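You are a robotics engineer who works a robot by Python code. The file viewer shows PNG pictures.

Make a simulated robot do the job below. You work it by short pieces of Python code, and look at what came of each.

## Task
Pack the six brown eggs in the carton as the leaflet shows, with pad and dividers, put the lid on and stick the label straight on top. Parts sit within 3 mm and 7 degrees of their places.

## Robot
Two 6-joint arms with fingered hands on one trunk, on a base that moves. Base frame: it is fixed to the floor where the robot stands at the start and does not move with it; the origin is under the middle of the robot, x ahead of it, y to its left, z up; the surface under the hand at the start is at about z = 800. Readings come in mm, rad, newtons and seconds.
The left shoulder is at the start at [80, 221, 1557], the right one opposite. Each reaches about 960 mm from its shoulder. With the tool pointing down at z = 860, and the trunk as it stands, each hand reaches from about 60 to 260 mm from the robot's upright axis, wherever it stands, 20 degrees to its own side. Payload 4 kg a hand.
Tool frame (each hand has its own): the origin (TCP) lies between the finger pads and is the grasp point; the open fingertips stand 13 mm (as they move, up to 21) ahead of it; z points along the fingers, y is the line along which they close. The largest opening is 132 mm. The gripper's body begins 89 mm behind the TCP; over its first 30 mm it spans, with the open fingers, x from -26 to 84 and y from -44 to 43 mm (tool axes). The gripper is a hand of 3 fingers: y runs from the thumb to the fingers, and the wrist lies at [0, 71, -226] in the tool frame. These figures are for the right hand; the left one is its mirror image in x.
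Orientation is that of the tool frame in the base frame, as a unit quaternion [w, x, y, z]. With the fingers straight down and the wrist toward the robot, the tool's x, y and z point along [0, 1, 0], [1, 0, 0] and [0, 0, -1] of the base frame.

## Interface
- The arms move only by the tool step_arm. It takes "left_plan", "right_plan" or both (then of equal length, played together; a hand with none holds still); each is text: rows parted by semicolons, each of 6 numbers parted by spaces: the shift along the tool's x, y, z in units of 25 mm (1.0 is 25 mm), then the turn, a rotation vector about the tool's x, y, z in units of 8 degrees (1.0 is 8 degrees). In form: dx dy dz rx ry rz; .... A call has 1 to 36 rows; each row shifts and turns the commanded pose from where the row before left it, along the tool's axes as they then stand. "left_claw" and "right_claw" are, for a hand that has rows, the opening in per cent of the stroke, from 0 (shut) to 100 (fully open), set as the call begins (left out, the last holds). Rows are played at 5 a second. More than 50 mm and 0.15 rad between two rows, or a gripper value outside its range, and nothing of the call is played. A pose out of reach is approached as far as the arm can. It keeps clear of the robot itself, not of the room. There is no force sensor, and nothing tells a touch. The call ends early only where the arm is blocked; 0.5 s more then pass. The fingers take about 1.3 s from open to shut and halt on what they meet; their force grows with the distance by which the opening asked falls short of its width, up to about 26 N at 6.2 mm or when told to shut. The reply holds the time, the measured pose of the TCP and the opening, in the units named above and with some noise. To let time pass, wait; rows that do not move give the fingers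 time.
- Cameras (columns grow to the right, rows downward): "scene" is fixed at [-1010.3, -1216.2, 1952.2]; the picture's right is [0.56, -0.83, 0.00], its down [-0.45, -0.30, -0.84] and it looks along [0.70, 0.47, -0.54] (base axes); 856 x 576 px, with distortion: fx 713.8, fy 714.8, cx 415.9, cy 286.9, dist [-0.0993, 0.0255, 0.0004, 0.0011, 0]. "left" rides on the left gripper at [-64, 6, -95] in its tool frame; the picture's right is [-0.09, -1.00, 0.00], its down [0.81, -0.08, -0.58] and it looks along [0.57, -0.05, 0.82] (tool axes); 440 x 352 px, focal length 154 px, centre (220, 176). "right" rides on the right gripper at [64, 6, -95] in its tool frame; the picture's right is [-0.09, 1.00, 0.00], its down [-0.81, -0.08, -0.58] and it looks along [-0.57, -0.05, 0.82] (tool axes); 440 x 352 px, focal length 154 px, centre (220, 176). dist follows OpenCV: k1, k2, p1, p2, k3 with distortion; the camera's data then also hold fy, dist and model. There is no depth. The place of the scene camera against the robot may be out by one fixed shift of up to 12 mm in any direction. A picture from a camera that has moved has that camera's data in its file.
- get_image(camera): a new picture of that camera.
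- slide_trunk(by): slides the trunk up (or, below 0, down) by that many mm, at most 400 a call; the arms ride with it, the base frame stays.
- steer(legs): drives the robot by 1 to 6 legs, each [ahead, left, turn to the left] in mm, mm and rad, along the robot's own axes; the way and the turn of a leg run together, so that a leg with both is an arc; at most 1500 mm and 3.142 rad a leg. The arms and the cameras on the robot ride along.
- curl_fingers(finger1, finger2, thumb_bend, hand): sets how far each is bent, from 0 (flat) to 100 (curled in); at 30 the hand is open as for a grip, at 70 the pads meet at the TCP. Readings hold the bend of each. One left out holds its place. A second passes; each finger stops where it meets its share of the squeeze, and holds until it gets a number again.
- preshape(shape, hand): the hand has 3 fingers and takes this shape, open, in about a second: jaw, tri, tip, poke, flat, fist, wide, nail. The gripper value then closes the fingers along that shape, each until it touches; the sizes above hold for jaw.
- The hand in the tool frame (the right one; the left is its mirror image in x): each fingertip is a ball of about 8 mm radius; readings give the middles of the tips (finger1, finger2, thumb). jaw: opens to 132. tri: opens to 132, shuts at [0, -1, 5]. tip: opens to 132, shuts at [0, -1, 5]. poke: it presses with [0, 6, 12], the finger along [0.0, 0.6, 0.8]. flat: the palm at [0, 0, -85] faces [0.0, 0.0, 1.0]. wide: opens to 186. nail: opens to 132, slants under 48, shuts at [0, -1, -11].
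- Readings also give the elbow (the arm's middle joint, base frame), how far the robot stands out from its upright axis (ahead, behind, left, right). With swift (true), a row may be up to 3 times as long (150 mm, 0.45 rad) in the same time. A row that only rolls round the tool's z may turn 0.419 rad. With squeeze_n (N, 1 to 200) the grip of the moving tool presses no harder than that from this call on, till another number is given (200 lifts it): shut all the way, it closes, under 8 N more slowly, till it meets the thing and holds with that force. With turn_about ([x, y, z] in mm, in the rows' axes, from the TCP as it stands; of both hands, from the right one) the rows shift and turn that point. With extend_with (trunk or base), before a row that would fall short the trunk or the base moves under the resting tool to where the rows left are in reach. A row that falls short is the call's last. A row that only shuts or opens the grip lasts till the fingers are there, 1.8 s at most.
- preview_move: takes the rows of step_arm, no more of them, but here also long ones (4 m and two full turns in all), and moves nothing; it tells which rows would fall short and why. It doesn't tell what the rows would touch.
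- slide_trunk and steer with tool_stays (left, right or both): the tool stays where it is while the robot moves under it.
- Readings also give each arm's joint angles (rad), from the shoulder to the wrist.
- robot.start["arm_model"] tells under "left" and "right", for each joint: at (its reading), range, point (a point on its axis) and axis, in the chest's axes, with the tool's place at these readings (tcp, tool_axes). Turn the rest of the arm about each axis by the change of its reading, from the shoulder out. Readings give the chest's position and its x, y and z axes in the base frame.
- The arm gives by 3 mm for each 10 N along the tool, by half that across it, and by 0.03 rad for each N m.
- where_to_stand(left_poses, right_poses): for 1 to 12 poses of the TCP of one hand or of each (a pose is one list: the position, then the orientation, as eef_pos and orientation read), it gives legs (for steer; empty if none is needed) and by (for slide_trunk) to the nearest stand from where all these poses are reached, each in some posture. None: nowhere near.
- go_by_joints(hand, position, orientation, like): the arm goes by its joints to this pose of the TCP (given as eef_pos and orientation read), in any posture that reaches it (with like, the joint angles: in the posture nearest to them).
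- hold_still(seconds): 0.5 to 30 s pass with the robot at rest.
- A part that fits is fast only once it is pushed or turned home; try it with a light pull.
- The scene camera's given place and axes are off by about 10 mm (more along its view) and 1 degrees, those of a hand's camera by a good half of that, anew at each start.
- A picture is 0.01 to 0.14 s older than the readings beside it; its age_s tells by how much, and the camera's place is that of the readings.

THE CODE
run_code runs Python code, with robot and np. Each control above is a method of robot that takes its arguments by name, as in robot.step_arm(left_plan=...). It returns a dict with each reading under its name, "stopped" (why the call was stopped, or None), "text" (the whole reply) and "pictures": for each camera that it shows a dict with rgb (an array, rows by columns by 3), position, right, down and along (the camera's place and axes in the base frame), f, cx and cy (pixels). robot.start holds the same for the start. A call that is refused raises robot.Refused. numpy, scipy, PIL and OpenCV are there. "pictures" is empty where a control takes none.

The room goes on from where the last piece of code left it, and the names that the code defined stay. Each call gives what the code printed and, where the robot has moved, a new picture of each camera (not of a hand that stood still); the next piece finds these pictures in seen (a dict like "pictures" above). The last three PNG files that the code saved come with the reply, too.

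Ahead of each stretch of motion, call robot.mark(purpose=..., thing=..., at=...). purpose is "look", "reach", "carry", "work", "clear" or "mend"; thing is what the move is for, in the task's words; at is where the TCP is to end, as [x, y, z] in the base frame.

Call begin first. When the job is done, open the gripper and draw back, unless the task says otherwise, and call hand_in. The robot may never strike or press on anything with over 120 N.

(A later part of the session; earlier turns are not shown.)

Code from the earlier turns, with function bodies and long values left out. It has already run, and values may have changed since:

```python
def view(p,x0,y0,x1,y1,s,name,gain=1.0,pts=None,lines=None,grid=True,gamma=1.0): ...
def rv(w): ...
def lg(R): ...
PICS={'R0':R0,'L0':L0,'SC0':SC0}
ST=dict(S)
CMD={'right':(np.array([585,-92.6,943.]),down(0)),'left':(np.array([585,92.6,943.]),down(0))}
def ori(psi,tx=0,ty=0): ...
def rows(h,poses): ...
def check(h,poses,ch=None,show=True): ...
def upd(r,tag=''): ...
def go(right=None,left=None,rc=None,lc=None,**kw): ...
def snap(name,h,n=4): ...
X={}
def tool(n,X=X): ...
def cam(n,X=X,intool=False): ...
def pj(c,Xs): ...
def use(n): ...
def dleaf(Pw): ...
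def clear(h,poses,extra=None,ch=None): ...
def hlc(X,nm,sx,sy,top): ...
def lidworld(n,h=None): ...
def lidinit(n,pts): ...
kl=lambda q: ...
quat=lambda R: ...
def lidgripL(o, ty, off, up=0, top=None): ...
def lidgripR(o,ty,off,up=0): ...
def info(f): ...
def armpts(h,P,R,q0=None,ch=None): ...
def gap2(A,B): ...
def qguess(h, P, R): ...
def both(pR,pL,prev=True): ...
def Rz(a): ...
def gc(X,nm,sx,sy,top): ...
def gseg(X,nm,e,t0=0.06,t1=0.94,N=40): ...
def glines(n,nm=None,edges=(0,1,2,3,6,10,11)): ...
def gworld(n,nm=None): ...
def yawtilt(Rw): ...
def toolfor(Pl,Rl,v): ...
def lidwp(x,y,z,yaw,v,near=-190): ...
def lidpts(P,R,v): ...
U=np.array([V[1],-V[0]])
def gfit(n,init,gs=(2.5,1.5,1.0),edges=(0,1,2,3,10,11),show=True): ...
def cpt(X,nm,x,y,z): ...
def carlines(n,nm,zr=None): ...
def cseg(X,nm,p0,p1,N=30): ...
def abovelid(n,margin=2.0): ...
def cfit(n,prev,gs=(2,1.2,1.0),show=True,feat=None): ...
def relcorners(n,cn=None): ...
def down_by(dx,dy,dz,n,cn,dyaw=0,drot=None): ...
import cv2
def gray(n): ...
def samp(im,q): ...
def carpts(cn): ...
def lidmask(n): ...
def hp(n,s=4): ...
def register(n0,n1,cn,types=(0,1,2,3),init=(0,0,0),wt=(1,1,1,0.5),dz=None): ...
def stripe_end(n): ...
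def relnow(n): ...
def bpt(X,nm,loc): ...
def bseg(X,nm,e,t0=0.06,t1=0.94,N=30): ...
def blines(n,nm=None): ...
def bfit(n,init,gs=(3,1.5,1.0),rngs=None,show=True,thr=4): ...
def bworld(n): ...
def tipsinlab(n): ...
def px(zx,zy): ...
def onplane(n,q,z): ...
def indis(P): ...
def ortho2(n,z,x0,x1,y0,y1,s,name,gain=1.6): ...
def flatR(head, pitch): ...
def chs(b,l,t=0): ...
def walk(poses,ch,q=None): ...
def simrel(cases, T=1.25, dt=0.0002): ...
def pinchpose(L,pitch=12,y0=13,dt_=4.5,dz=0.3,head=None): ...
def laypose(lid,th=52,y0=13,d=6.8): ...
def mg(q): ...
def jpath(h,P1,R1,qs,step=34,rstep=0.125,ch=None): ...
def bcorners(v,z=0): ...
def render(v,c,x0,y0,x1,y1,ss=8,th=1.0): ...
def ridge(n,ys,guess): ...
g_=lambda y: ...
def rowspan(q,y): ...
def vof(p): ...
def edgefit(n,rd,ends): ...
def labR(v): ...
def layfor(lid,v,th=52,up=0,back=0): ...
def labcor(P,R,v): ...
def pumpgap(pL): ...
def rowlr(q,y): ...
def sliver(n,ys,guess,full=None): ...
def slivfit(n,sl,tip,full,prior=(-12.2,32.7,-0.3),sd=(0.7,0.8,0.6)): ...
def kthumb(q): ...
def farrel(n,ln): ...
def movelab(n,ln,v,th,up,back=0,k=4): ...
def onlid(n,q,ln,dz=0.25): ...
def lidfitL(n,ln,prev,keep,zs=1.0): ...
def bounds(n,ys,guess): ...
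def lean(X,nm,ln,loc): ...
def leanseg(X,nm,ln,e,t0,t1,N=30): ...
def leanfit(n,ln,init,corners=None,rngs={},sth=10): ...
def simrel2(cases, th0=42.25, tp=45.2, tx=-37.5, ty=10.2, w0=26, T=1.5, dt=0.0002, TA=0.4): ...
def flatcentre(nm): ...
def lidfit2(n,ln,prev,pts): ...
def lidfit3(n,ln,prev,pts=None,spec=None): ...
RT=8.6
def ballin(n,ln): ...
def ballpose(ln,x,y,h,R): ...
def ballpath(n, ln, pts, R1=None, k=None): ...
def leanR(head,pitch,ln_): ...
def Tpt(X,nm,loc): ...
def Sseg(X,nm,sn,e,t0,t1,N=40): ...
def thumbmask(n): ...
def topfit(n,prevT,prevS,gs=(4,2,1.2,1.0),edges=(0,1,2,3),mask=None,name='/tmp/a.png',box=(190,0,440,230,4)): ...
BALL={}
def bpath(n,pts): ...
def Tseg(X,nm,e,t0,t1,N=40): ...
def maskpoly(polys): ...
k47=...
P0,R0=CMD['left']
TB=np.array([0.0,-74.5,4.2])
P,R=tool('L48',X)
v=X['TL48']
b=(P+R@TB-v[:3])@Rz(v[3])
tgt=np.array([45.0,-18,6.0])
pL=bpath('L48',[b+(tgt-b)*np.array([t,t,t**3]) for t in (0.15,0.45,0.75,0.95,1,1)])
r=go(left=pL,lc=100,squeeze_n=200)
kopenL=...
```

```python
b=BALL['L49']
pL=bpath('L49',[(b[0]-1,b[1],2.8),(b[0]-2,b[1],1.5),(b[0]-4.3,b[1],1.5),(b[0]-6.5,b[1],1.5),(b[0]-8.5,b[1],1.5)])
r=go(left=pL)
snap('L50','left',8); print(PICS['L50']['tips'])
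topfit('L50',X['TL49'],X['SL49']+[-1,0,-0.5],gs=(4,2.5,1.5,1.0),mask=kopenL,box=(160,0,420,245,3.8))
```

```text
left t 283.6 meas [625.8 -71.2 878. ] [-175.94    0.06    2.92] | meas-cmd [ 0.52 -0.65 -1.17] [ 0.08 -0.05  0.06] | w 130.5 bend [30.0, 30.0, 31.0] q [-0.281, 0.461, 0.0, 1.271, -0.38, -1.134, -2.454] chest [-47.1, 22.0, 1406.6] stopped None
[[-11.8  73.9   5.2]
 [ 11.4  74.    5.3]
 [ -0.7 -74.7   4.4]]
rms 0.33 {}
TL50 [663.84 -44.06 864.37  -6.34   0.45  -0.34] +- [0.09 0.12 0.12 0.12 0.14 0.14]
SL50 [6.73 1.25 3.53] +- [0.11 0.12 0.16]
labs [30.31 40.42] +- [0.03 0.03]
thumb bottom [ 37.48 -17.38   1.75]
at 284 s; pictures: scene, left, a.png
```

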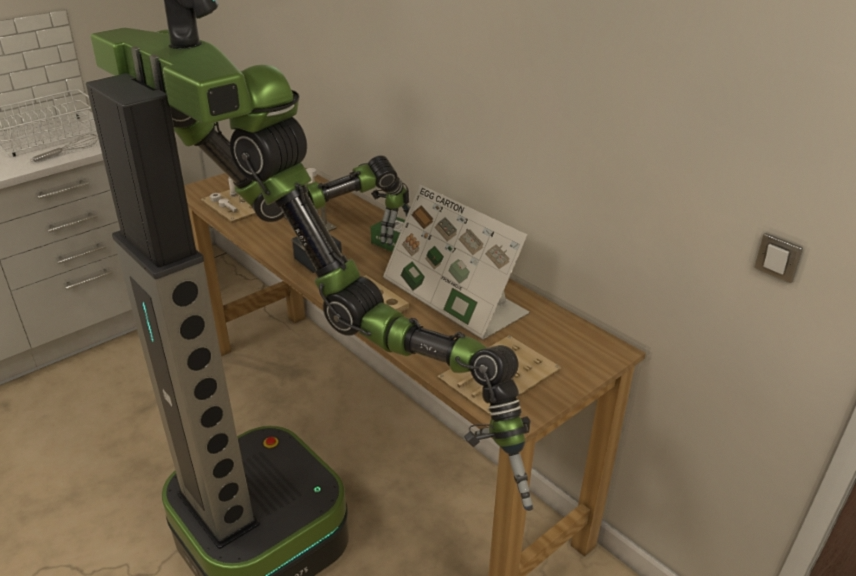

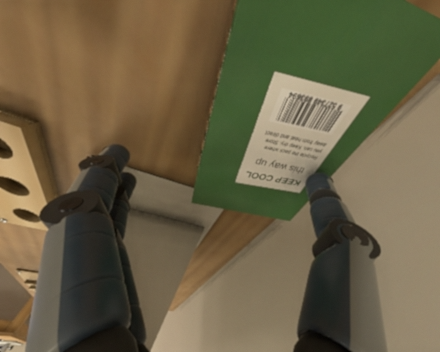

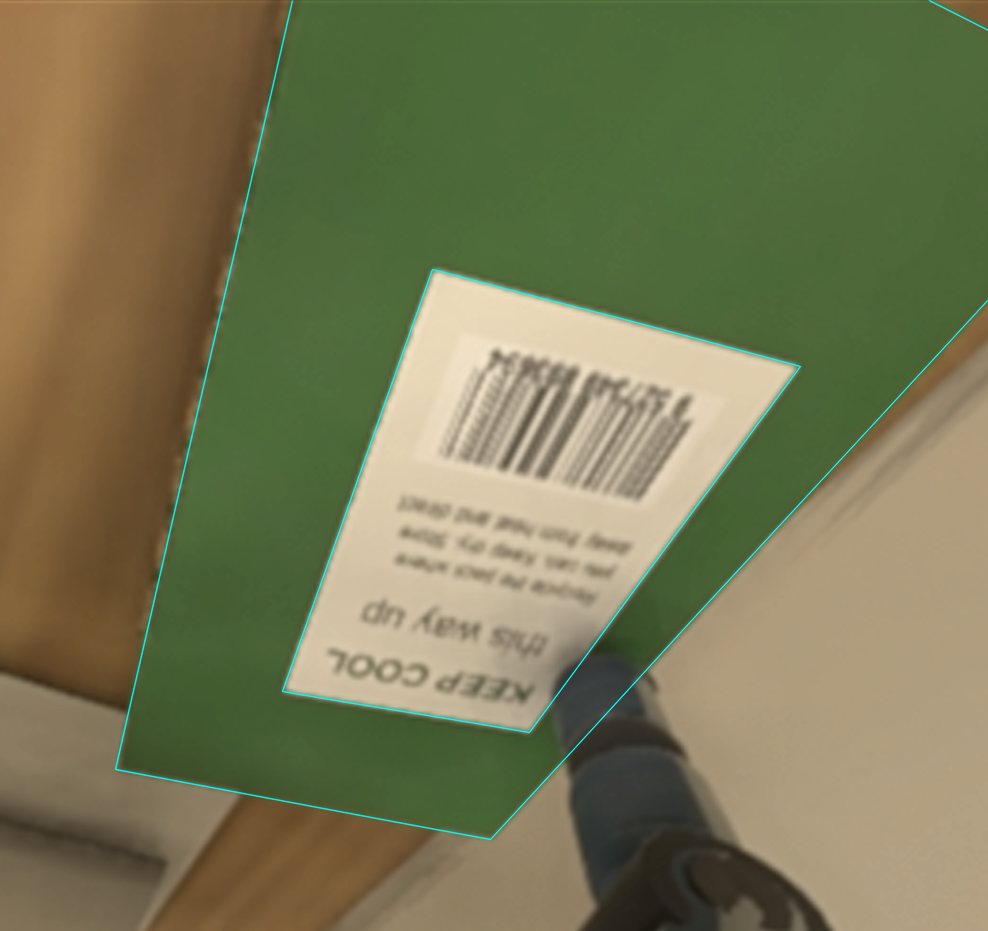

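```python
b=BALL['L50']
pL=bpath('L50',[(b[0]+4,b[1],b[2]+0.3),(b[0]+7.5,b[1],b[2]+0.3),(b[0]+7.5,b[1],b[2]-1.2),(b[0]+7,b[1],b[2]-2.6),(b[0]+5,b[1],b[2]-2.6),(b[0]+2.5,b[1],b[2]-2.6),(b[0]+0.3,b[1],b[2]-2.6)])
r=go(left=pL)
snap('L51','left',8); print(PICS['L51']['tips'])
topfit('L51',X['TL50'],X['SL50']+[-1,0,-0.5],gs=(4,2.5,1.5,1.0),mask=kopenL,box=(160,0,420,245,3.8))
```

```text
left t 285.6 meas [623.5 -70.8 876.5] [-175.86    0.3     3.01] | meas-cmd [-2.08 -0.22 -0.07] [ 0.01 -0.3   0.14] | w 131.1 bend [30.0, 30.0, 26.0] q [-0.283, 0.457, 0.0, 1.267, -0.384, -1.127, -2.449] chest [-47.0, 22.0, 1406.6] stopped None
[[-11.8  73.9   5.2]
 [ 11.4  74.    5.3]
 [  0.2 -75.8   3.7]]
rms 0.39 {}
TL51 [662.45 -43.56 864.91  -6.22   0.55  -0.43] +- [0.09 0.13 0.12 0.12 0.14 0.14]
SL51 [6.77 1.33 3.39] +- [0.11 0.13 0.16]
labs [30.3  40.42] +- [0.03 0.03]
thumb bottom [ 38.09 -18.07  -0.48]
at 286 s; pictures: scene, a.png
```

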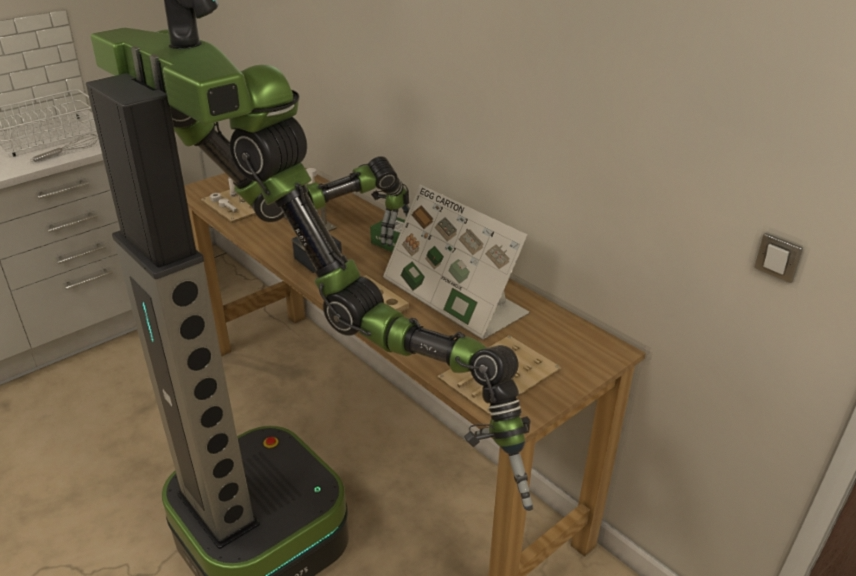

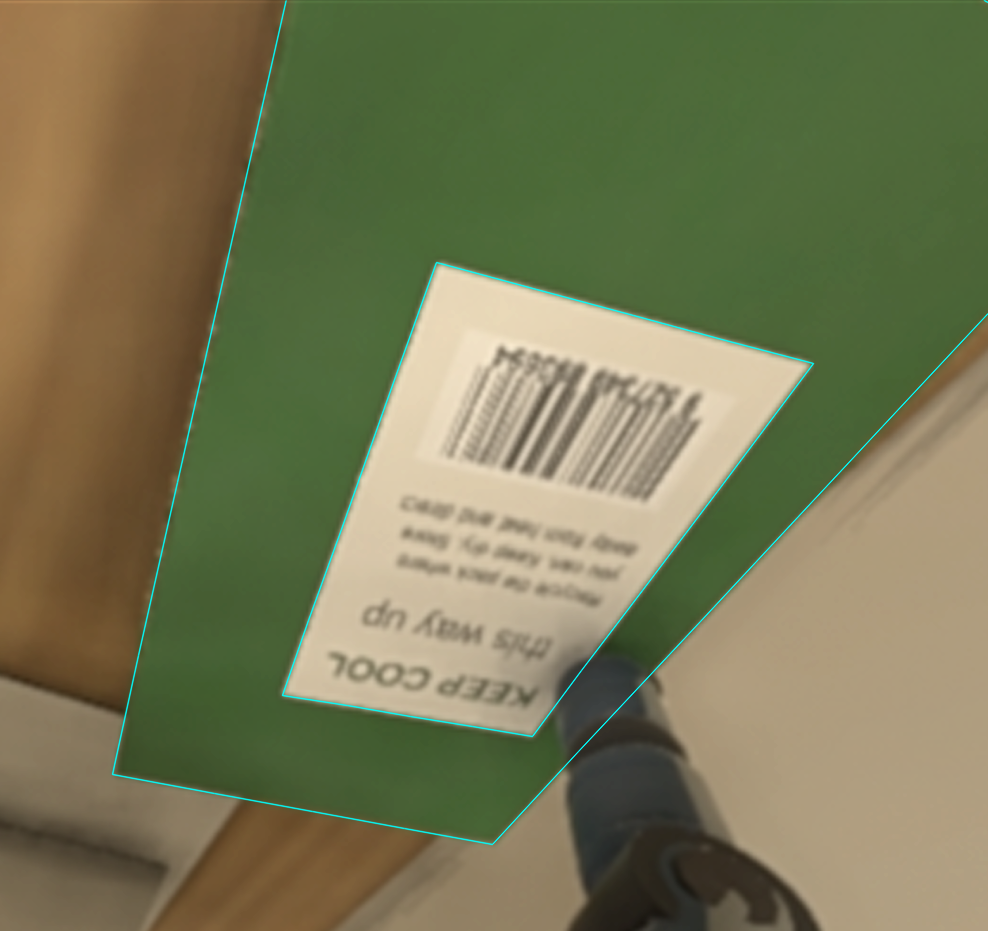

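```python
b=BALL['L51']
pL=bpath('L51',[(b[0]+3,b[1],b[2]+3),(b[0]+20,b[1]+1,b[2]+8),(b[0]+40,b[1]+6,b[2]+8.5),(b[0]+50,b[1]+8,b[2]+8)])
clear('left',pL); print([round(778-(P+R@TB)[:2]@U-9) for P,R in pL])
```

```text
leaflet gap [45, 45, 47, 46] wall gap 31.0
[72, 55, 36, 26]
at 286 s; pictures: none, as the robot has not moved
```

```python
TB=np.array([0.0,-35.6,4.1]); Rn=ori(-180,-9,3)
P,R=tool('L51',X); v=X['TL51']; v0=np.array([663.3,-43.8,864.3,-6.5])
P0,R0=CMD['left']; Bt=v0[:3]+Rz(v0[3])@np.array([45.5,-18,RT+7.0]); P1=Bt-Rn@TB; w_=lg(Rn@R0.T)
pL=[(P0+np.array([2,0,5.]),R0),(P0+np.array([6,0,11.]),rv(w_*0.1)@R0)]+[(P0+(P1-P0)*t+np.array([0,0,z]),rv(w_*t)@R0) for t,z in ((0.4,9),(0.65,6),(0.85,3),(1,1),(1,0))]
check('left',pL); clear('left',pL)
robot.mark(purpose='mend',thing='label',at=[float(x) for x in np.round(P1)])
r=go(left=pL,lc=41,squeeze_n=200)
snap('L52','left',8); print(PICS['L52']['tips'])
k54=maskpoly([[(55,195),(115,150),(178,143),(190,160),(190,192),(172,215),(150,240),(150,352),(35,352)],[(252,175),(260,165),(276,165),(300,190),(380,225),(385,352),(290,352),(300,245),(260,198)]])
topfit('L52',v0,X['SL49'],gs=(5,2.5,1.5,1.0),mask=k54,box=(110,0,370,245,3.8))
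```

```text
left 7 0.54/6 0.52/6 0.47/6 0.43/6 0.40/6 0.38/6 0.38/6 [-0.19  0.71  0.    0.89 -0.21 -1.1  -2.62]
leaflet gap [46, 47, 50, 55, 57, 60, 60] wall gap 28.0
left t 287.7 meas [670.8 -67.5 888. ] [-179.89   -9.09    2.75] | meas-cmd [-1.15 -0.88 -1.51] [0.24 0.09 0.07] | w 54.3 bend [54.0, 54.0, 53.0] q [-0.201, 0.695, 0.0, 0.93, -0.218, -1.122, -2.615] chest [-46.8, 22.0, 1406.6] stopped None
[[-12.1  35.2   5.3]
 [ 11.7  34.5   4.9]
 [  0.1 -36.6   4. ]]
rms 0.14 {}
TL52 [663.88 -43.35 863.15  -6.62   0.19   0.03] +- [0.12 0.33 0.11 0.12 0.13 0.21]
SL52 [5.84 0.56 3.67] +- [0.13 0.32 0.18]
labs [30.33 40.42] +- [0.03 0.03]
thumb bottom [ 43.68 -19.18   7.64]
at 288 s; pictures: scene, left, a.png
```

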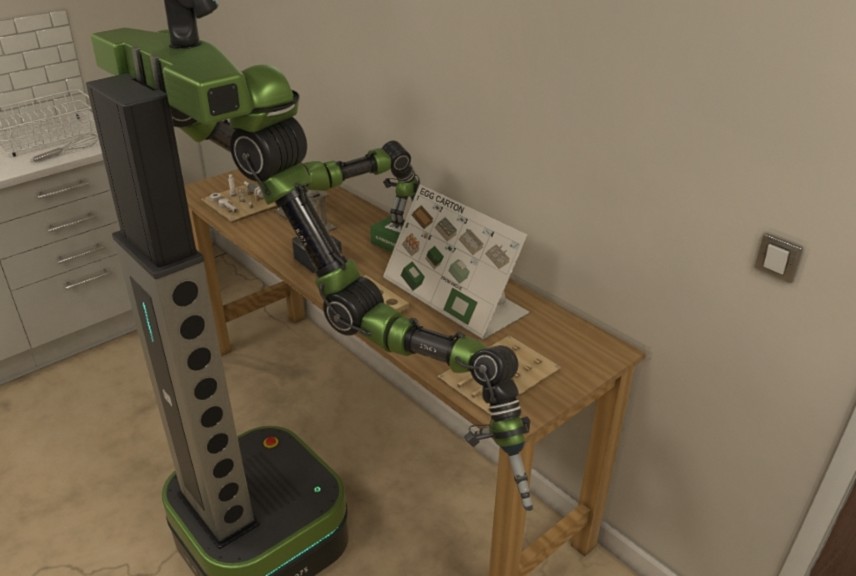

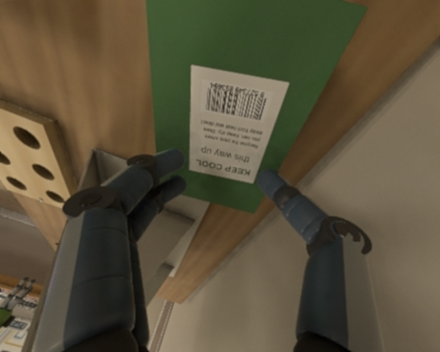

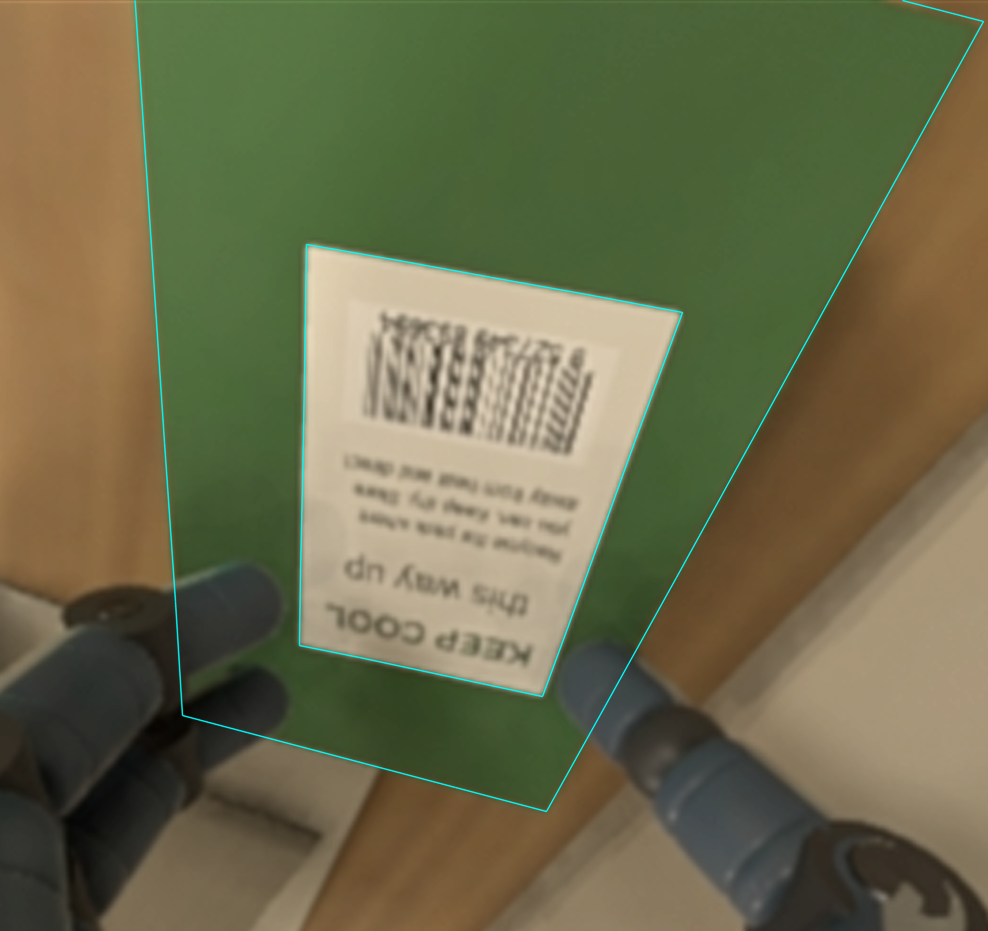

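```python
b=BALL['L52']
pL=bpath('L52',[(b[0],b[1],4.5),(b[0]-0.5,b[1],2.2),(b[0]-2,b[1],1.5),(b[0]-5,b[1],1.5),(b[0]-8,b[1],1.5),(b[0]-10.5,b[1],1.5)])
r=go(left=pL)
snap('L53','left',8); print(PICS['L53']['tips'])
topfit('L53',X['TL52'],X['SL52']+[-1,0,-0.5],gs=(5,2.5,1.5,1.0),mask=k54,box=(110,0,370,245,3.8))
```

```text
left t 289.2 meas [663.4 -65.3 886.2] [179.95  -8.52   2.85] | meas-cmd [1.88 0.11 2.83] [ 0.15 -0.48 -0.07] | w 54.1 bend [54.0, 54.0, 54.0] q [-0.206, 0.656, 0.0, 0.984, -0.223, -1.133, -2.611] chest [-47.1, 22.0, 1406.7] stopped None
[[-12.1  35.2   5.3]
 [ 11.7  34.5   4.9]
 [ -0.9 -36.7   4.7]]
rms 0.18 {}
TL53 [664.05 -43.19 864.66  -6.71   0.21   0.05] +- [0.12 0.14 0.09 0.12 0.11 0.2 ]
SL53 [5.91 0.81 3.7 ] +- [0.13 0.14 0.18]
labs [30.34 40.42] +- [0.03 0.03]
thumb bottom [ 35.58 -18.42   3.56]
at 289 s; pictures: scene, left, a.png
```

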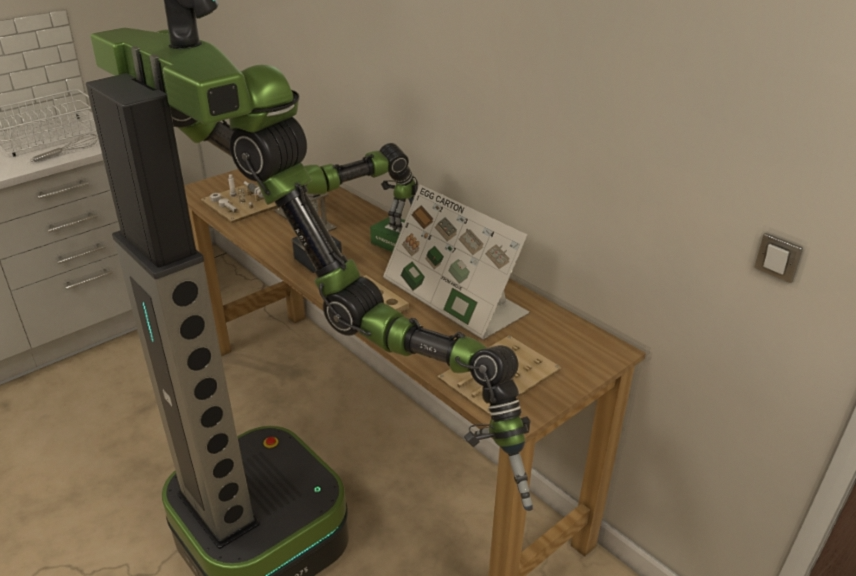

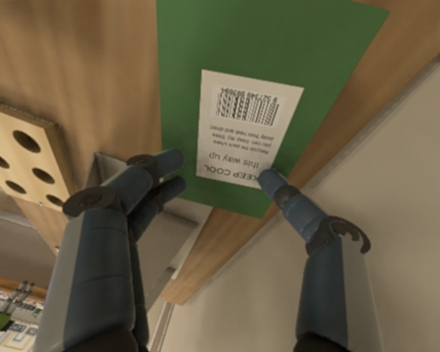

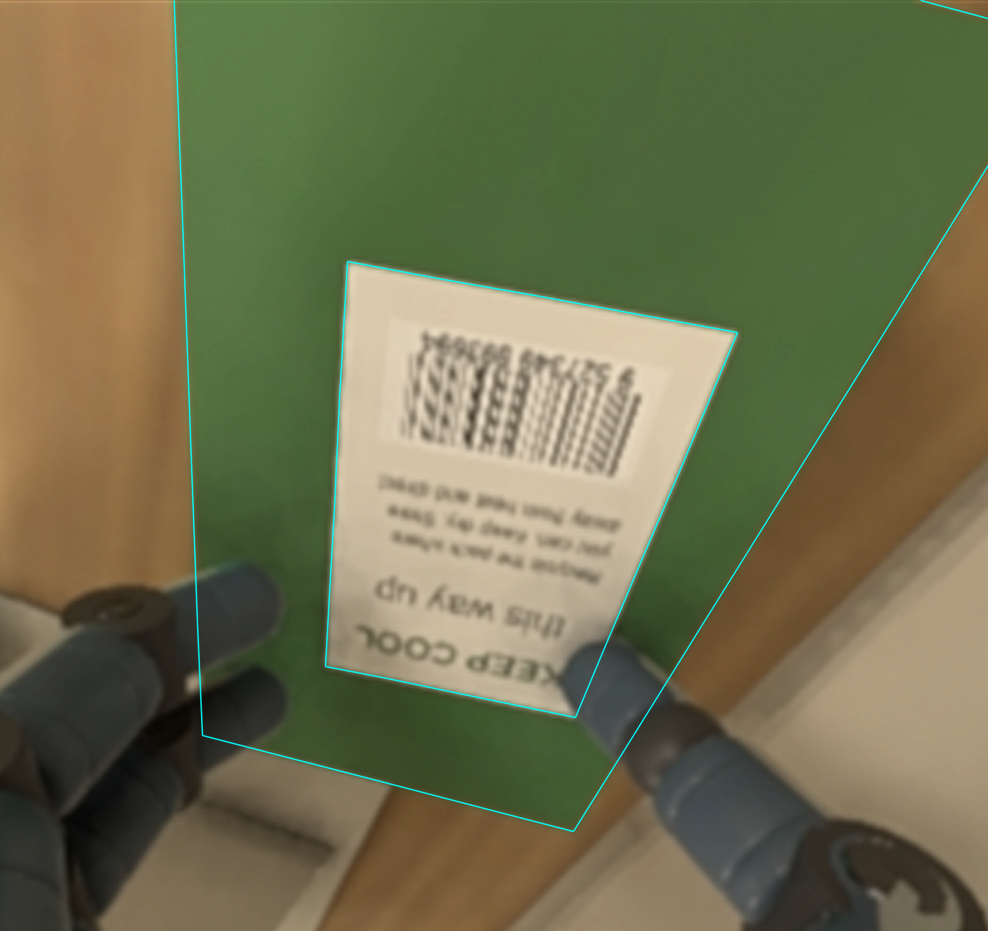

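```python
b=BALL['L53']
pL=bpath('L53',[(b[0]-1.8,b[1],b[2]+0.3),(b[0]-3.5,b[1],b[2]+0.3)])
r=go(left=pL)
snap('L54','left',8); print(PICS['L54']['tips'])
topfit('L54',X['TL53'],X['SL53']+[-1,0,-0.5],gs=(5,2.5,1.5,1.0),mask=k54,box=(110,0,370,245,3.8))
```

```text
left t 290.2 meas [658.8 -64.7 885.2] [179.95  -8.52   2.85] | meas-cmd [0.76 0.3  1.53] [ 0.15 -0.48 -0.07] | w 54.9 bend [54.0, 54.0, 53.0] q [-0.208, 0.642, 0.0, 1.009, -0.222, -1.143, -2.613] chest [-46.6, 22.0, 1406.7] stopped None
[[-12.1  35.2   5.3]
 [ 11.7  34.5   4.9]
 [  0.1 -37.1   3.8]]
rms 0.17 {}
TL54 [661.23 -42.22 863.76  -6.92   0.21   0.01] +- [0.12 0.13 0.09 0.12 0.11 0.2 ]
SL54 [5.86 0.8  3.59] +- [0.12 0.13 0.17]
labs [30.34 40.42] +- [0.03 0.03]
thumb bottom [ 34.28 -18.3    2.85]
at 290 s; pictures: scene, left, a.png
```

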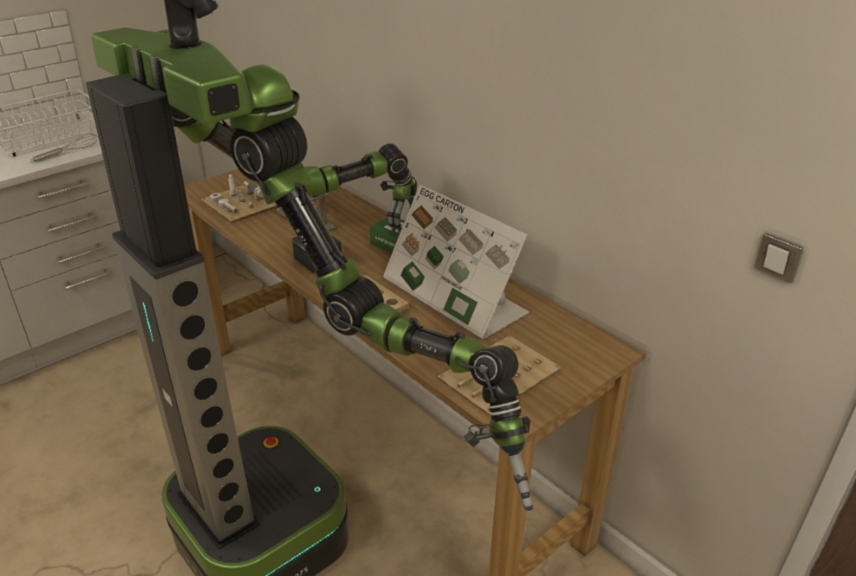

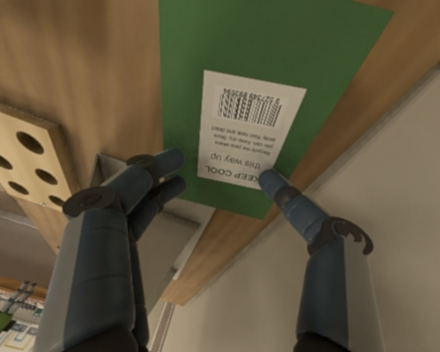

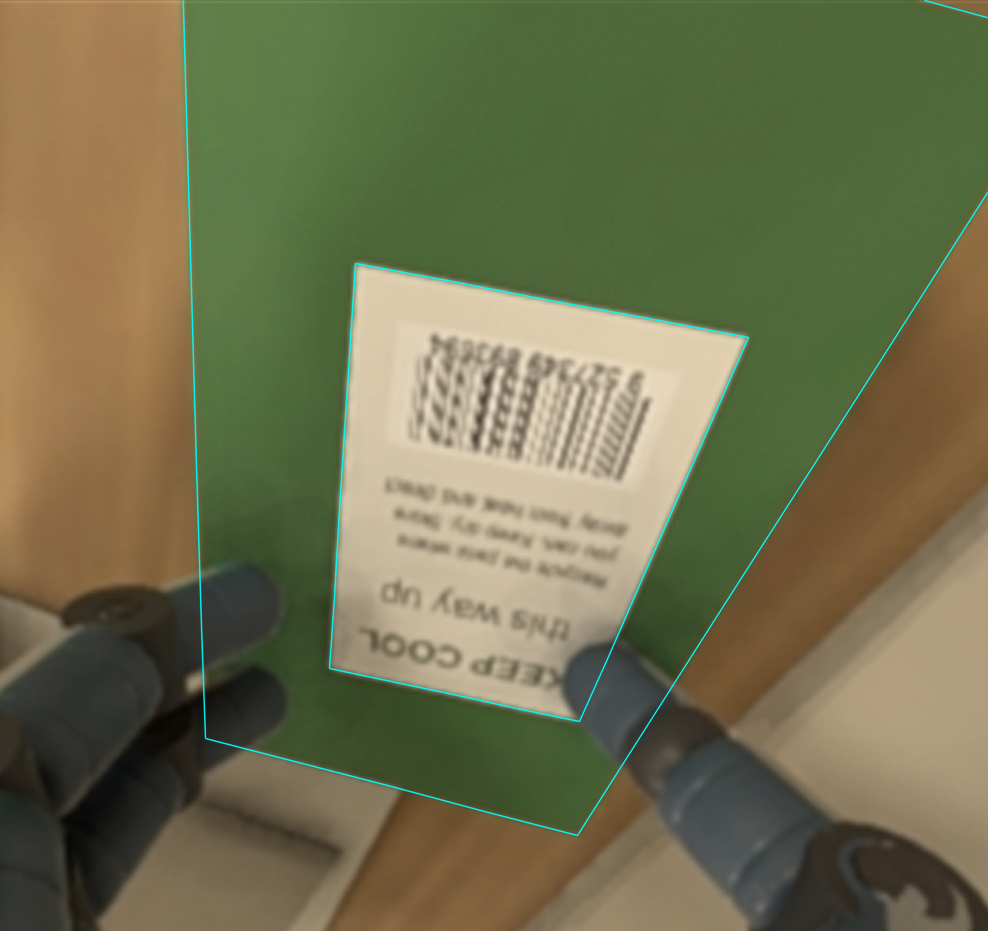

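```python
b=BALL['L54']
pL=bpath('L54',[(b[0]+4,b[1],b[2]+2),(b[0]+10,b[1]-3,b[2]+8),(b[0]+15,b[1]-6,b[2]+10)])
clear('left',pL)
robot.mark(purpose='mend',thing='label',at=[float(x) for x in np.round(pL[-1][0])])
r=go(left=pL)
r=robot.curl_fingers(finger1=21,finger2=21,thumb_bend=60,hand='left'); upd(r); print(r['left_bend'],r['left_fingertips'])
snap('L55','left',8); use('L55')
c=cam('L55',X); view(PICS['L55'],0,0,440,352,2.2,'/tmp/a.png',gain=1.3,lines=[pj(c,Tseg(X,'TL54',e,0,1,30)) for e in range(4)],grid=False)
```

```text
leaflet gap [57, 58, 57] wall gap 26.0
left t 291.3 meas [670.4 -73.  893.9] [-179.9    -9.      2.84] | meas-cmd [-1.81 -0.23  0.23] [0.16 0.01 0.08] | w 53.7 bend [54.0, 54.0, 54.0] q [-0.209, 0.705, 0.0, 0.927, -0.222, -1.131, -2.606] chest [-46.5, 21.8, 1406.6] stopped None
[31.0, 31.0, 59.0] [[-11.9, 72.5, 4.5], [12.1, 72.3, 3.4], [0.0, -25.9, 4.2]]
at 293 s; pictures: scene, left, a.png
```

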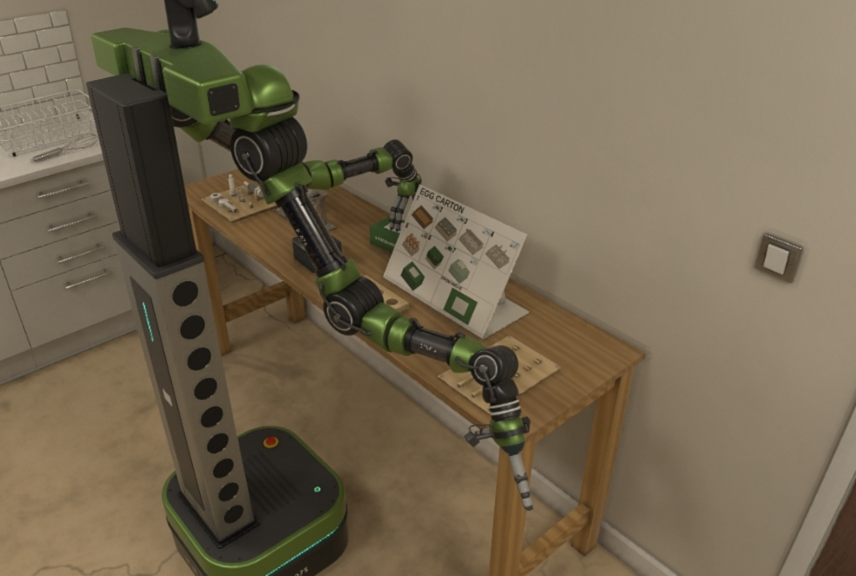

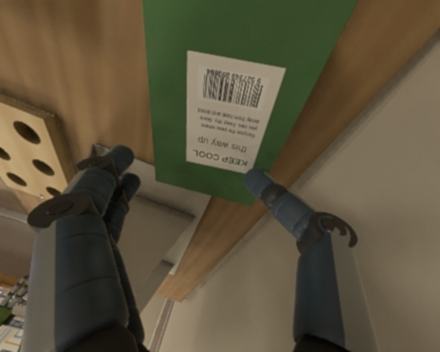

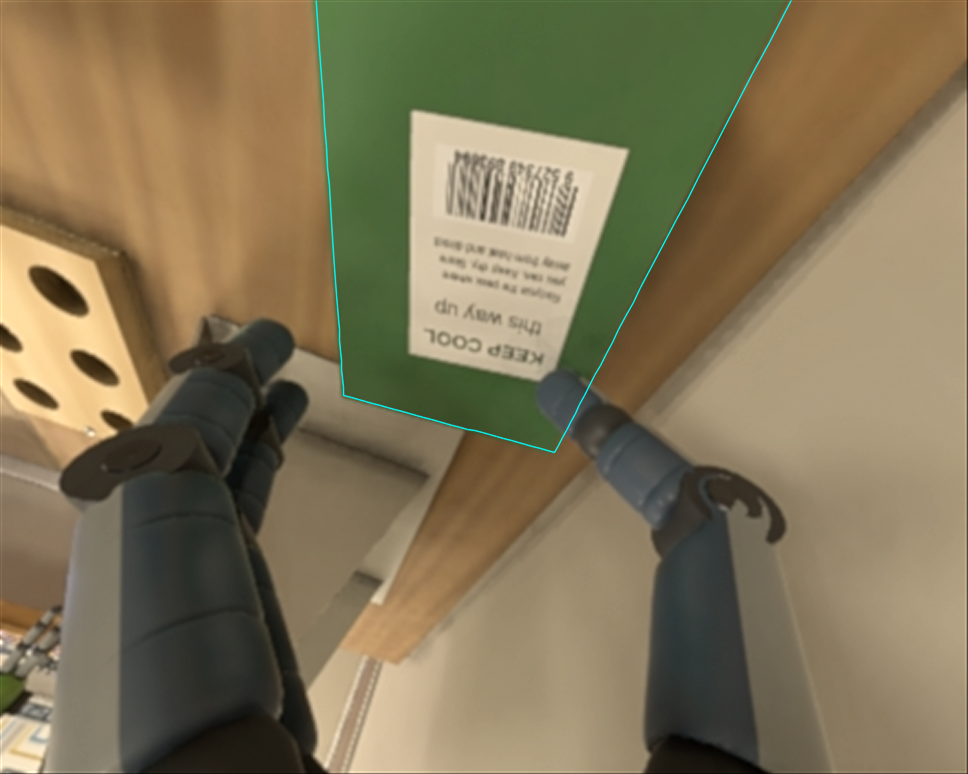

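```python
g=robot.get_image(camera='left'); print(g['text'][:400]); print([k for k in g.keys()])
pv=robot.preview_move(left_plan='0 0 0 0 0 0')['text']; print(pv)
P,R=CMD['left']
import re
tp_=np.array(eval(re.search(r'\[\[.*\]\]',pv).group(0))); print(((tp_-P)@R).round(1))
c=cam('L55',X,True)
for nm_,t in (('f1',[-11.9,72.5,4.5]),('f2',[12.1,72.3,3.4]),('th',[0,-25.9,4.2]),('f1@84',[-11.9,84,2])): print(nm_,(pj(c,np.array(t))*2.2).round())
```

```text
taken
['stopped', 'text', 'taken', 'pictures']
every row is in reach
left fingertips at the last pose, as now bent (base frame): [[600.0, -62.0, 901.0], [600.0, -85.0, 902.0], [697.0, -74.0, 886.0]]
[[-11.   72.5   3.5]
 [ 12.1  72.6   3.7]
 [  1.  -25.7   3.8]]
f1 [[258. 341.]]
f2 [[277. 404.]]
th [[561. 394.]]
f1@84 [[215. 342.]]
at 293 s; pictures: scene
```

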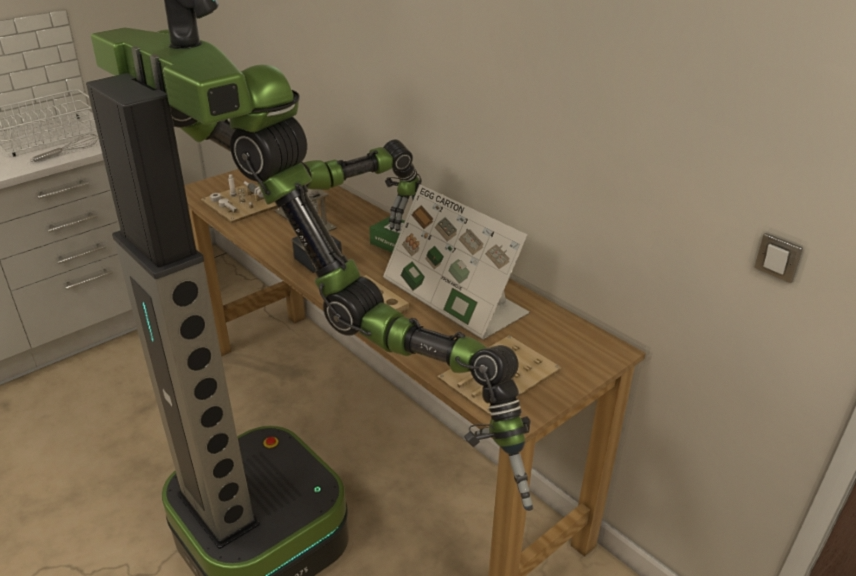

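```python
r=robot.curl_fingers(thumb_bend=53,hand='left'); upd(r); tips=np.array(r['left_fingertips']); print(r['left_bend'],tips)
TB=np.array([0.0,tips[2,1],4.1]); FB=tips[:2].mean(0)
v0=np.array([661.3,-42.3,864.2,-6.9]); Rn=ori(-186.9,10,2)
Rc=Rz(v0[3]); sep=(Rc.T@Rn@(TB-FB)); print('thumb minus fingers in lid frame',sep)
xb=-53.6-7.9-3.0+sep[0]; print('thumb x',xb)
P0,R0=CMD['left']; P1=v0[:3]+Rc@np.array([xb,-29,RT+6.5])-Rn@TB; w_=lg(Rn@R0.T)
pL=[]
for t,tr in ((0.3,0.05),(0.7,0.25),(0.95,0.5),(1,0.75),(1,0.93),(1,1)):
    R=rv(w_*tr)@R0; B0=P0+R0@TB; B1=P1+Rn@TB; B=B0+(B1-B0)*np.array([t,t,tr]); pL.append((B-R@TB,R))
print('fingers',[((P+R@FB-v0[:3])@Rc).round(1).tolist() for P,R in pL]); print('thumb',[((P+R@TB-v0[:3])@Rc).round(1).tolist() for P,R in pL])
check('left',pL); clear('left',pL); t=robot.preview_move(left_plan=rows('left',pL))['text']; print(t[:60])
```

```text
[21.0, 21.0, 53.0] [[-12.4  83.4   1. ]
 [ 12.1  84.2   1.1]
 [  0.2 -37.    4.2]]
thumb minus fingers in lid frame [119.49  -0.26  17.98]
thumb x 54.99317183623535
fingers [[-66.8, -39.4, 39.3], [-66.2, -38.3, 30.5], [-65.9, -35.9, 19.3], [-65.5, -32.4, 8.2], [-64.9, -29.8, 0.2], [-64.5, -28.7, -2.9]]
thumb [[51.6, -26.1, 19.4], [53.5, -27.8, 18.5], [54.8, -28.8, 17.4], [55.0, -29.0, 16.2], [55.0, -29.0, 15.4], [55.0, -29.0, 15.1]]
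left 6 0.39/6 0.39/6 0.38/6 0.38/6 0.38/6 0.38/6 [-0.25  0.49  0.    1.16 -0.36 -0.85 -2.62]
leaflet gap [55, 50, 48, 49, 49, 49] wall gap 25.0
every row is in reach
left fingertips at the last pose, as n
at 294 s; pictures: scene, left
```

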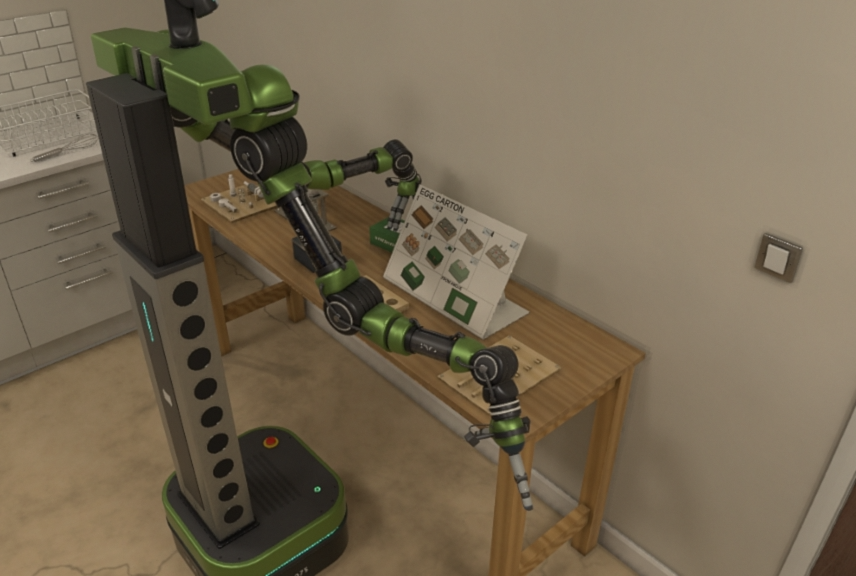

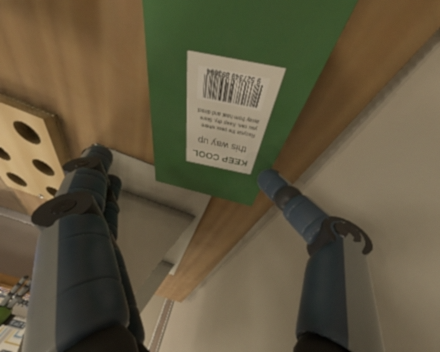

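```python
xb=41.0
P1=v0[:3]+Rc@np.array([xb,-28,RT+6.0])-Rn@TB
pL=[]
for t,tr in ((0.3,0.05),(0.7,0.25),(0.95,0.5),(1,0.75),(1,0.93),(1,1)):
    R=rv(w_*tr)@R0; B0=P0+R0@TB; B1=P1+Rn@TB; B=B0+(B1-B0)*np.array([t,t,tr]); pL.append((B-R@TB,R))
check('left',pL); clear('left',pL); t=robot.preview_move(left_plan=rows('left',pL))['text']; print(t[:60])
q=np.array(ST['left_joint angles']); P,R=pL[-1]; A,q,m,J,e=armpts('left',P,R,q); Fg=np.array([list(P+R@np.array(t_[:3]))+[t_[3]] for t_ in [(12,84,1,9),(-12,84,1,9),(12,70,-50,14),(-12,70,-50,14)]]); A=np.vstack([A,Fg]); gl_=int((dleaf(A[:,:3])-A[:,3]).min()); print('leaflet',gl_)
if t.startswith('every row') and gl_>25:
    r=go(left=pL)
    snap('L56','left',8); print(PICS['L56']['tips'])
    kc=maskpoly([[(25,205),(60,160),(95,138),(118,148),(128,185),(150,352),(15,352)],[(252,175),(260,165),(276,165),(300,190),(380,225),(385,352),(290,352),(300,245),(260,198)]])
    topfit('L56',v0,X['SL54'],gs=(5,2.5,1.5,1.0),edges=(0,1,2),mask=kc,box=(110,0,400,245,3.4))
```

```text
left 6 0.39/6 0.38/6 0.38/6 0.37/6 0.38/6 0.38/6 [-0.25  0.45  0.    1.23 -0.36 -0.87 -2.63]
leaflet gap [55, 51, 50, 50, 50, 51] wall gap 29.0
every row is in reach
left fingertips at the last pose, as n
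leaflet 50
left t 295.3 meas [662.4 -71.  877.6] [173.02   9.73   2.18] | meas-cmd [ 0.62 -0.58  1.19] [-0.14  0.29 -0.11] | w 105.5 bend [21.0, 21.0, 53.0] q [-0.257, 0.442, 0.0, 1.25, -0.354, -0.885, -2.627] chest [-47.0, 22.1, 1406.6] stopped None
[[-12.4  83.4   1. ]
 [ 12.1  84.2   1.1]
 [  0.2 -37.    4.2]]
rms 0.15 {}
TL56 [660.71 -42.48 864.51  -6.8    0.02   0.01] +- [0.19 0.34 0.15 0.21 0.17 0.19]
SL56 [5.78 0.63 3.53] +- [0.18 0.32 0.23]
labs [30.34 40.42] +- [0.03 0.03]
thumb bottom [ 40.85 -28.4    6.45]
at 295 s; pictures: scene, left, a.png
```

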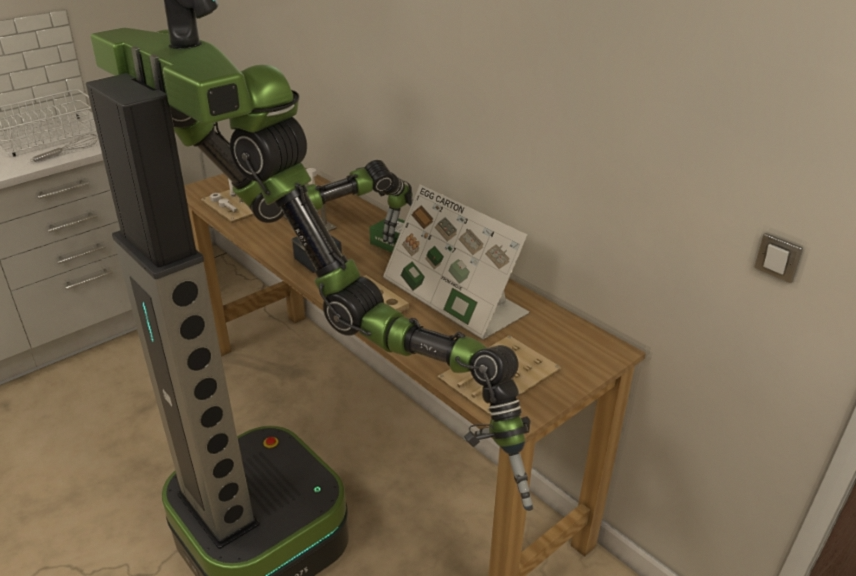

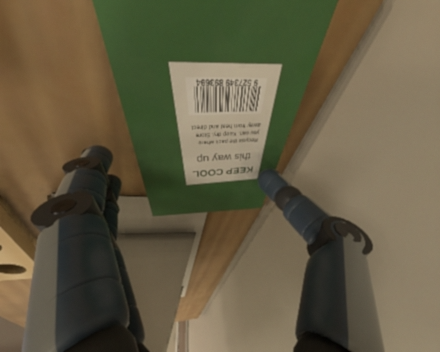

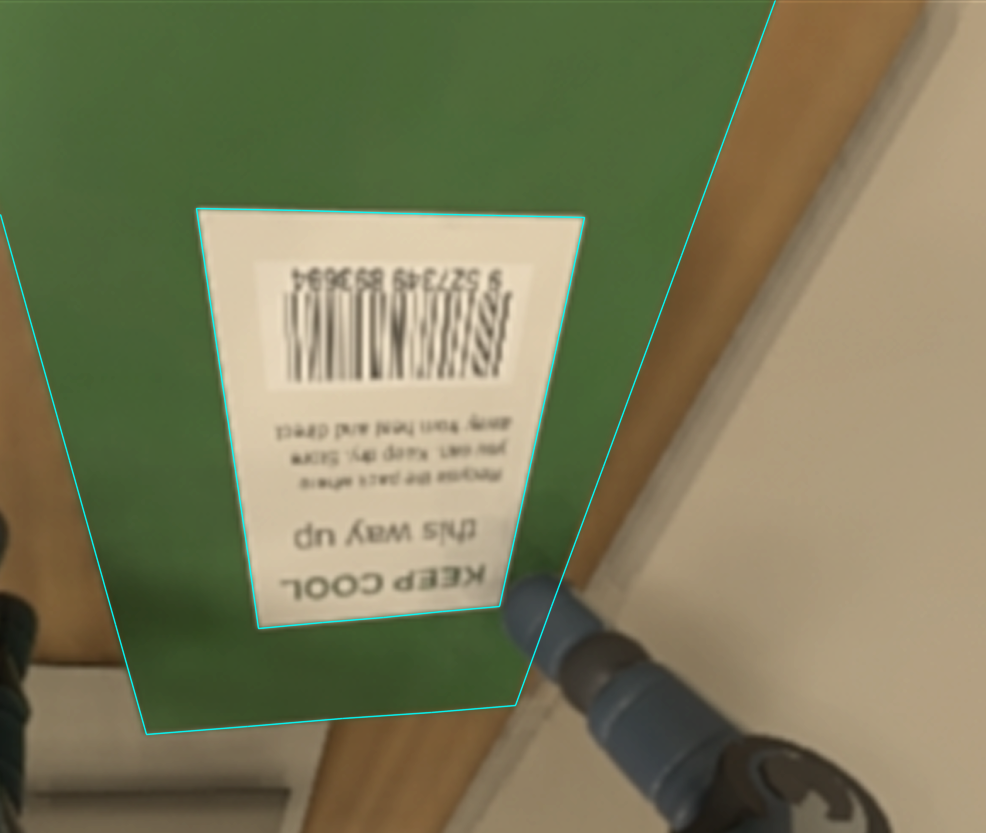

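```python
b=BALL['L56']
pL=bpath('L56',[(b[0],b[1],3.0),(b[0],b[1],0.5),(b[0],b[1],-1.2)])
r=go(left=pL)
r=robot.curl_fingers(finger1=34.5,finger2=34.5,thumb_bend=61.4,hand='left'); upd(r); print(r['left_bend'],r['left_fingertips'],r['left_eef_pos'])
snap('L57','left',8)
kc2=maskpoly([[(25,205),(60,160),(110,138),(140,148),(148,185),(150,352),(15,352)],[(236,175),(246,163),(268,163),(300,190),(380,225),(385,352),(290,352),(300,245),(248,198)]])
topfit('L57',X['TL56'],X['SL56']+[-1,0,-0.5],gs=(7,4,2,1.2,1.0),edges=(0,1,2,3),mask=kc2,box=(80,0,370,245,3.4))
```

```text
left t 296.4 meas [661.7 -72.  871. ] [173.09  10.44   1.9 ] | meas-cmd [-0.08 -1.58  2.24] [ 0.05 -0.45  0.01] | w 106.3 bend [21.0, 21.0, 53.0] q [-0.258, 0.44, 0.0, 1.232, -0.37, -0.859, -2.611] chest [-47.2, 22.6, 1407.4] stopped None
[33.0, 34.0, 61.0] [[-11.7, 68.7, 5.0], [12.3, 67.9, 3.3], [-0.5, -27.1, 4.5]] [663.6, -72.7, 875.0]
rms 0.13 {}
TL57 [660.46 -42.94 864.87  -6.78   0.24  -0.05] +- [0.12 0.32 0.09 0.15 0.12 0.18]
SL57 [5.92 0.65 3.35] +- [0.12 0.31 0.18]
labs [30.33 40.41] +- [0.03 0.03]
thumb bottom [ 43.57 -28.94   4.76]
at 298 s; pictures: scene, left, a.png
```

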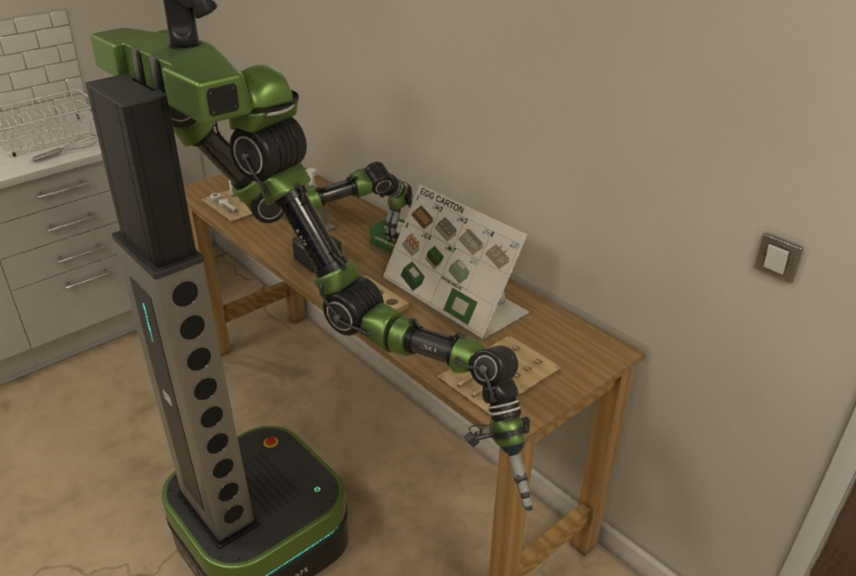

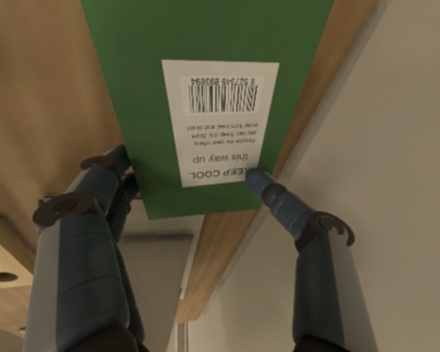

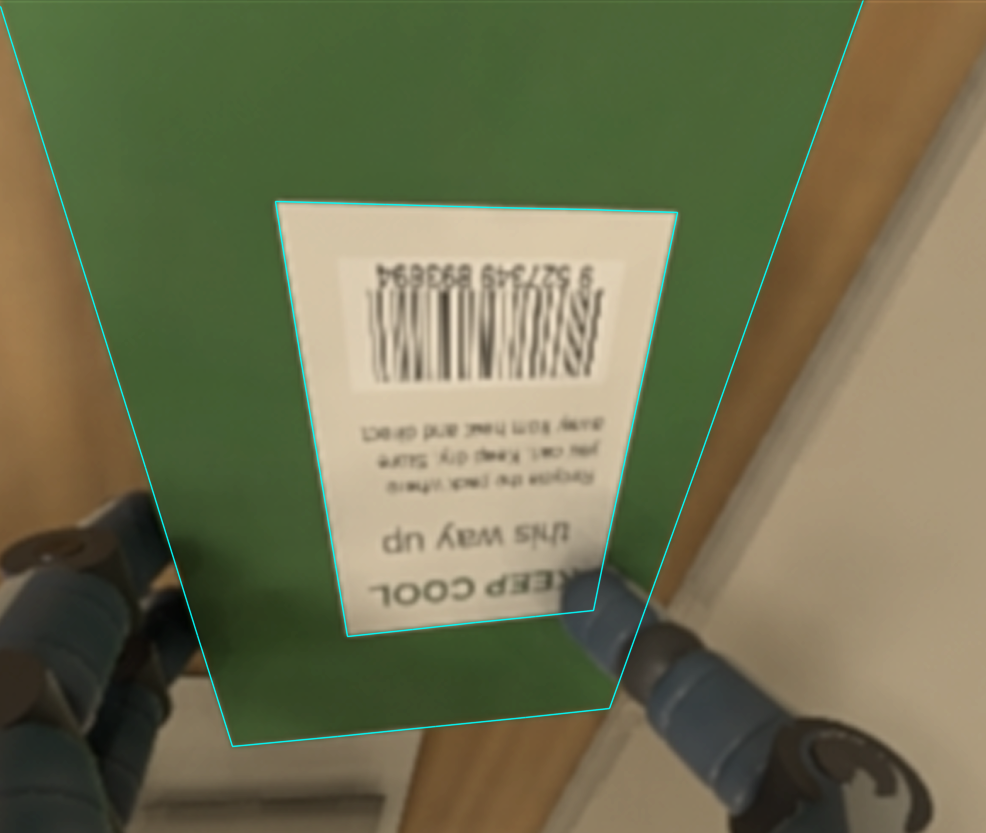

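```python
p=snap('L58','left')
from PIL import Image
im=Image.fromarray(np.clip(p['rgb'],0,255).astype(np.uint8)).resize((1320,1056),Image.LANCZOS); im.save('/tmp/b.png')
print(X['TL57'],X['SL57'])
print({k:v for k,v in ST.items() if k.startswith('left')})
s=robot.get_image(camera='scene')
s=s['pictures']['scene'] if 'pictures' in s else s
Image.fromarray(s['rgb']).resize((1712,1152),Image.LANCZOS).save('/tmp/c.png')
```

```text
[660.46 -42.94 864.87  -6.78   0.24  -0.05] [5.92 0.65 3.35]
{'left_eef_pos': [663.6, -72.7, 875.0], 'left_orientation': [0.053, -0.659, 0.746, -0.084], 'left_gripper_width': 82.0, 'left_shape': 'fingers', 'left_bend': [33.0, 34.0, 61.0], 'left_fingertips': [[-11.7, 68.7, 5.0], [12.3, 67.9, 3.3], [-0.5, -27.1, 4.5]], 'left_joint angles': [-0.26, 0.436, 0.0, 1.241, -0.377, -0.852, -2.608], 'left_elbow': [254.3, 124.6, 1081.8], "left joints allow a turn about the tool's z of": [0.175, -1.92]}
at 298 s; pictures: b.png, c.png
```

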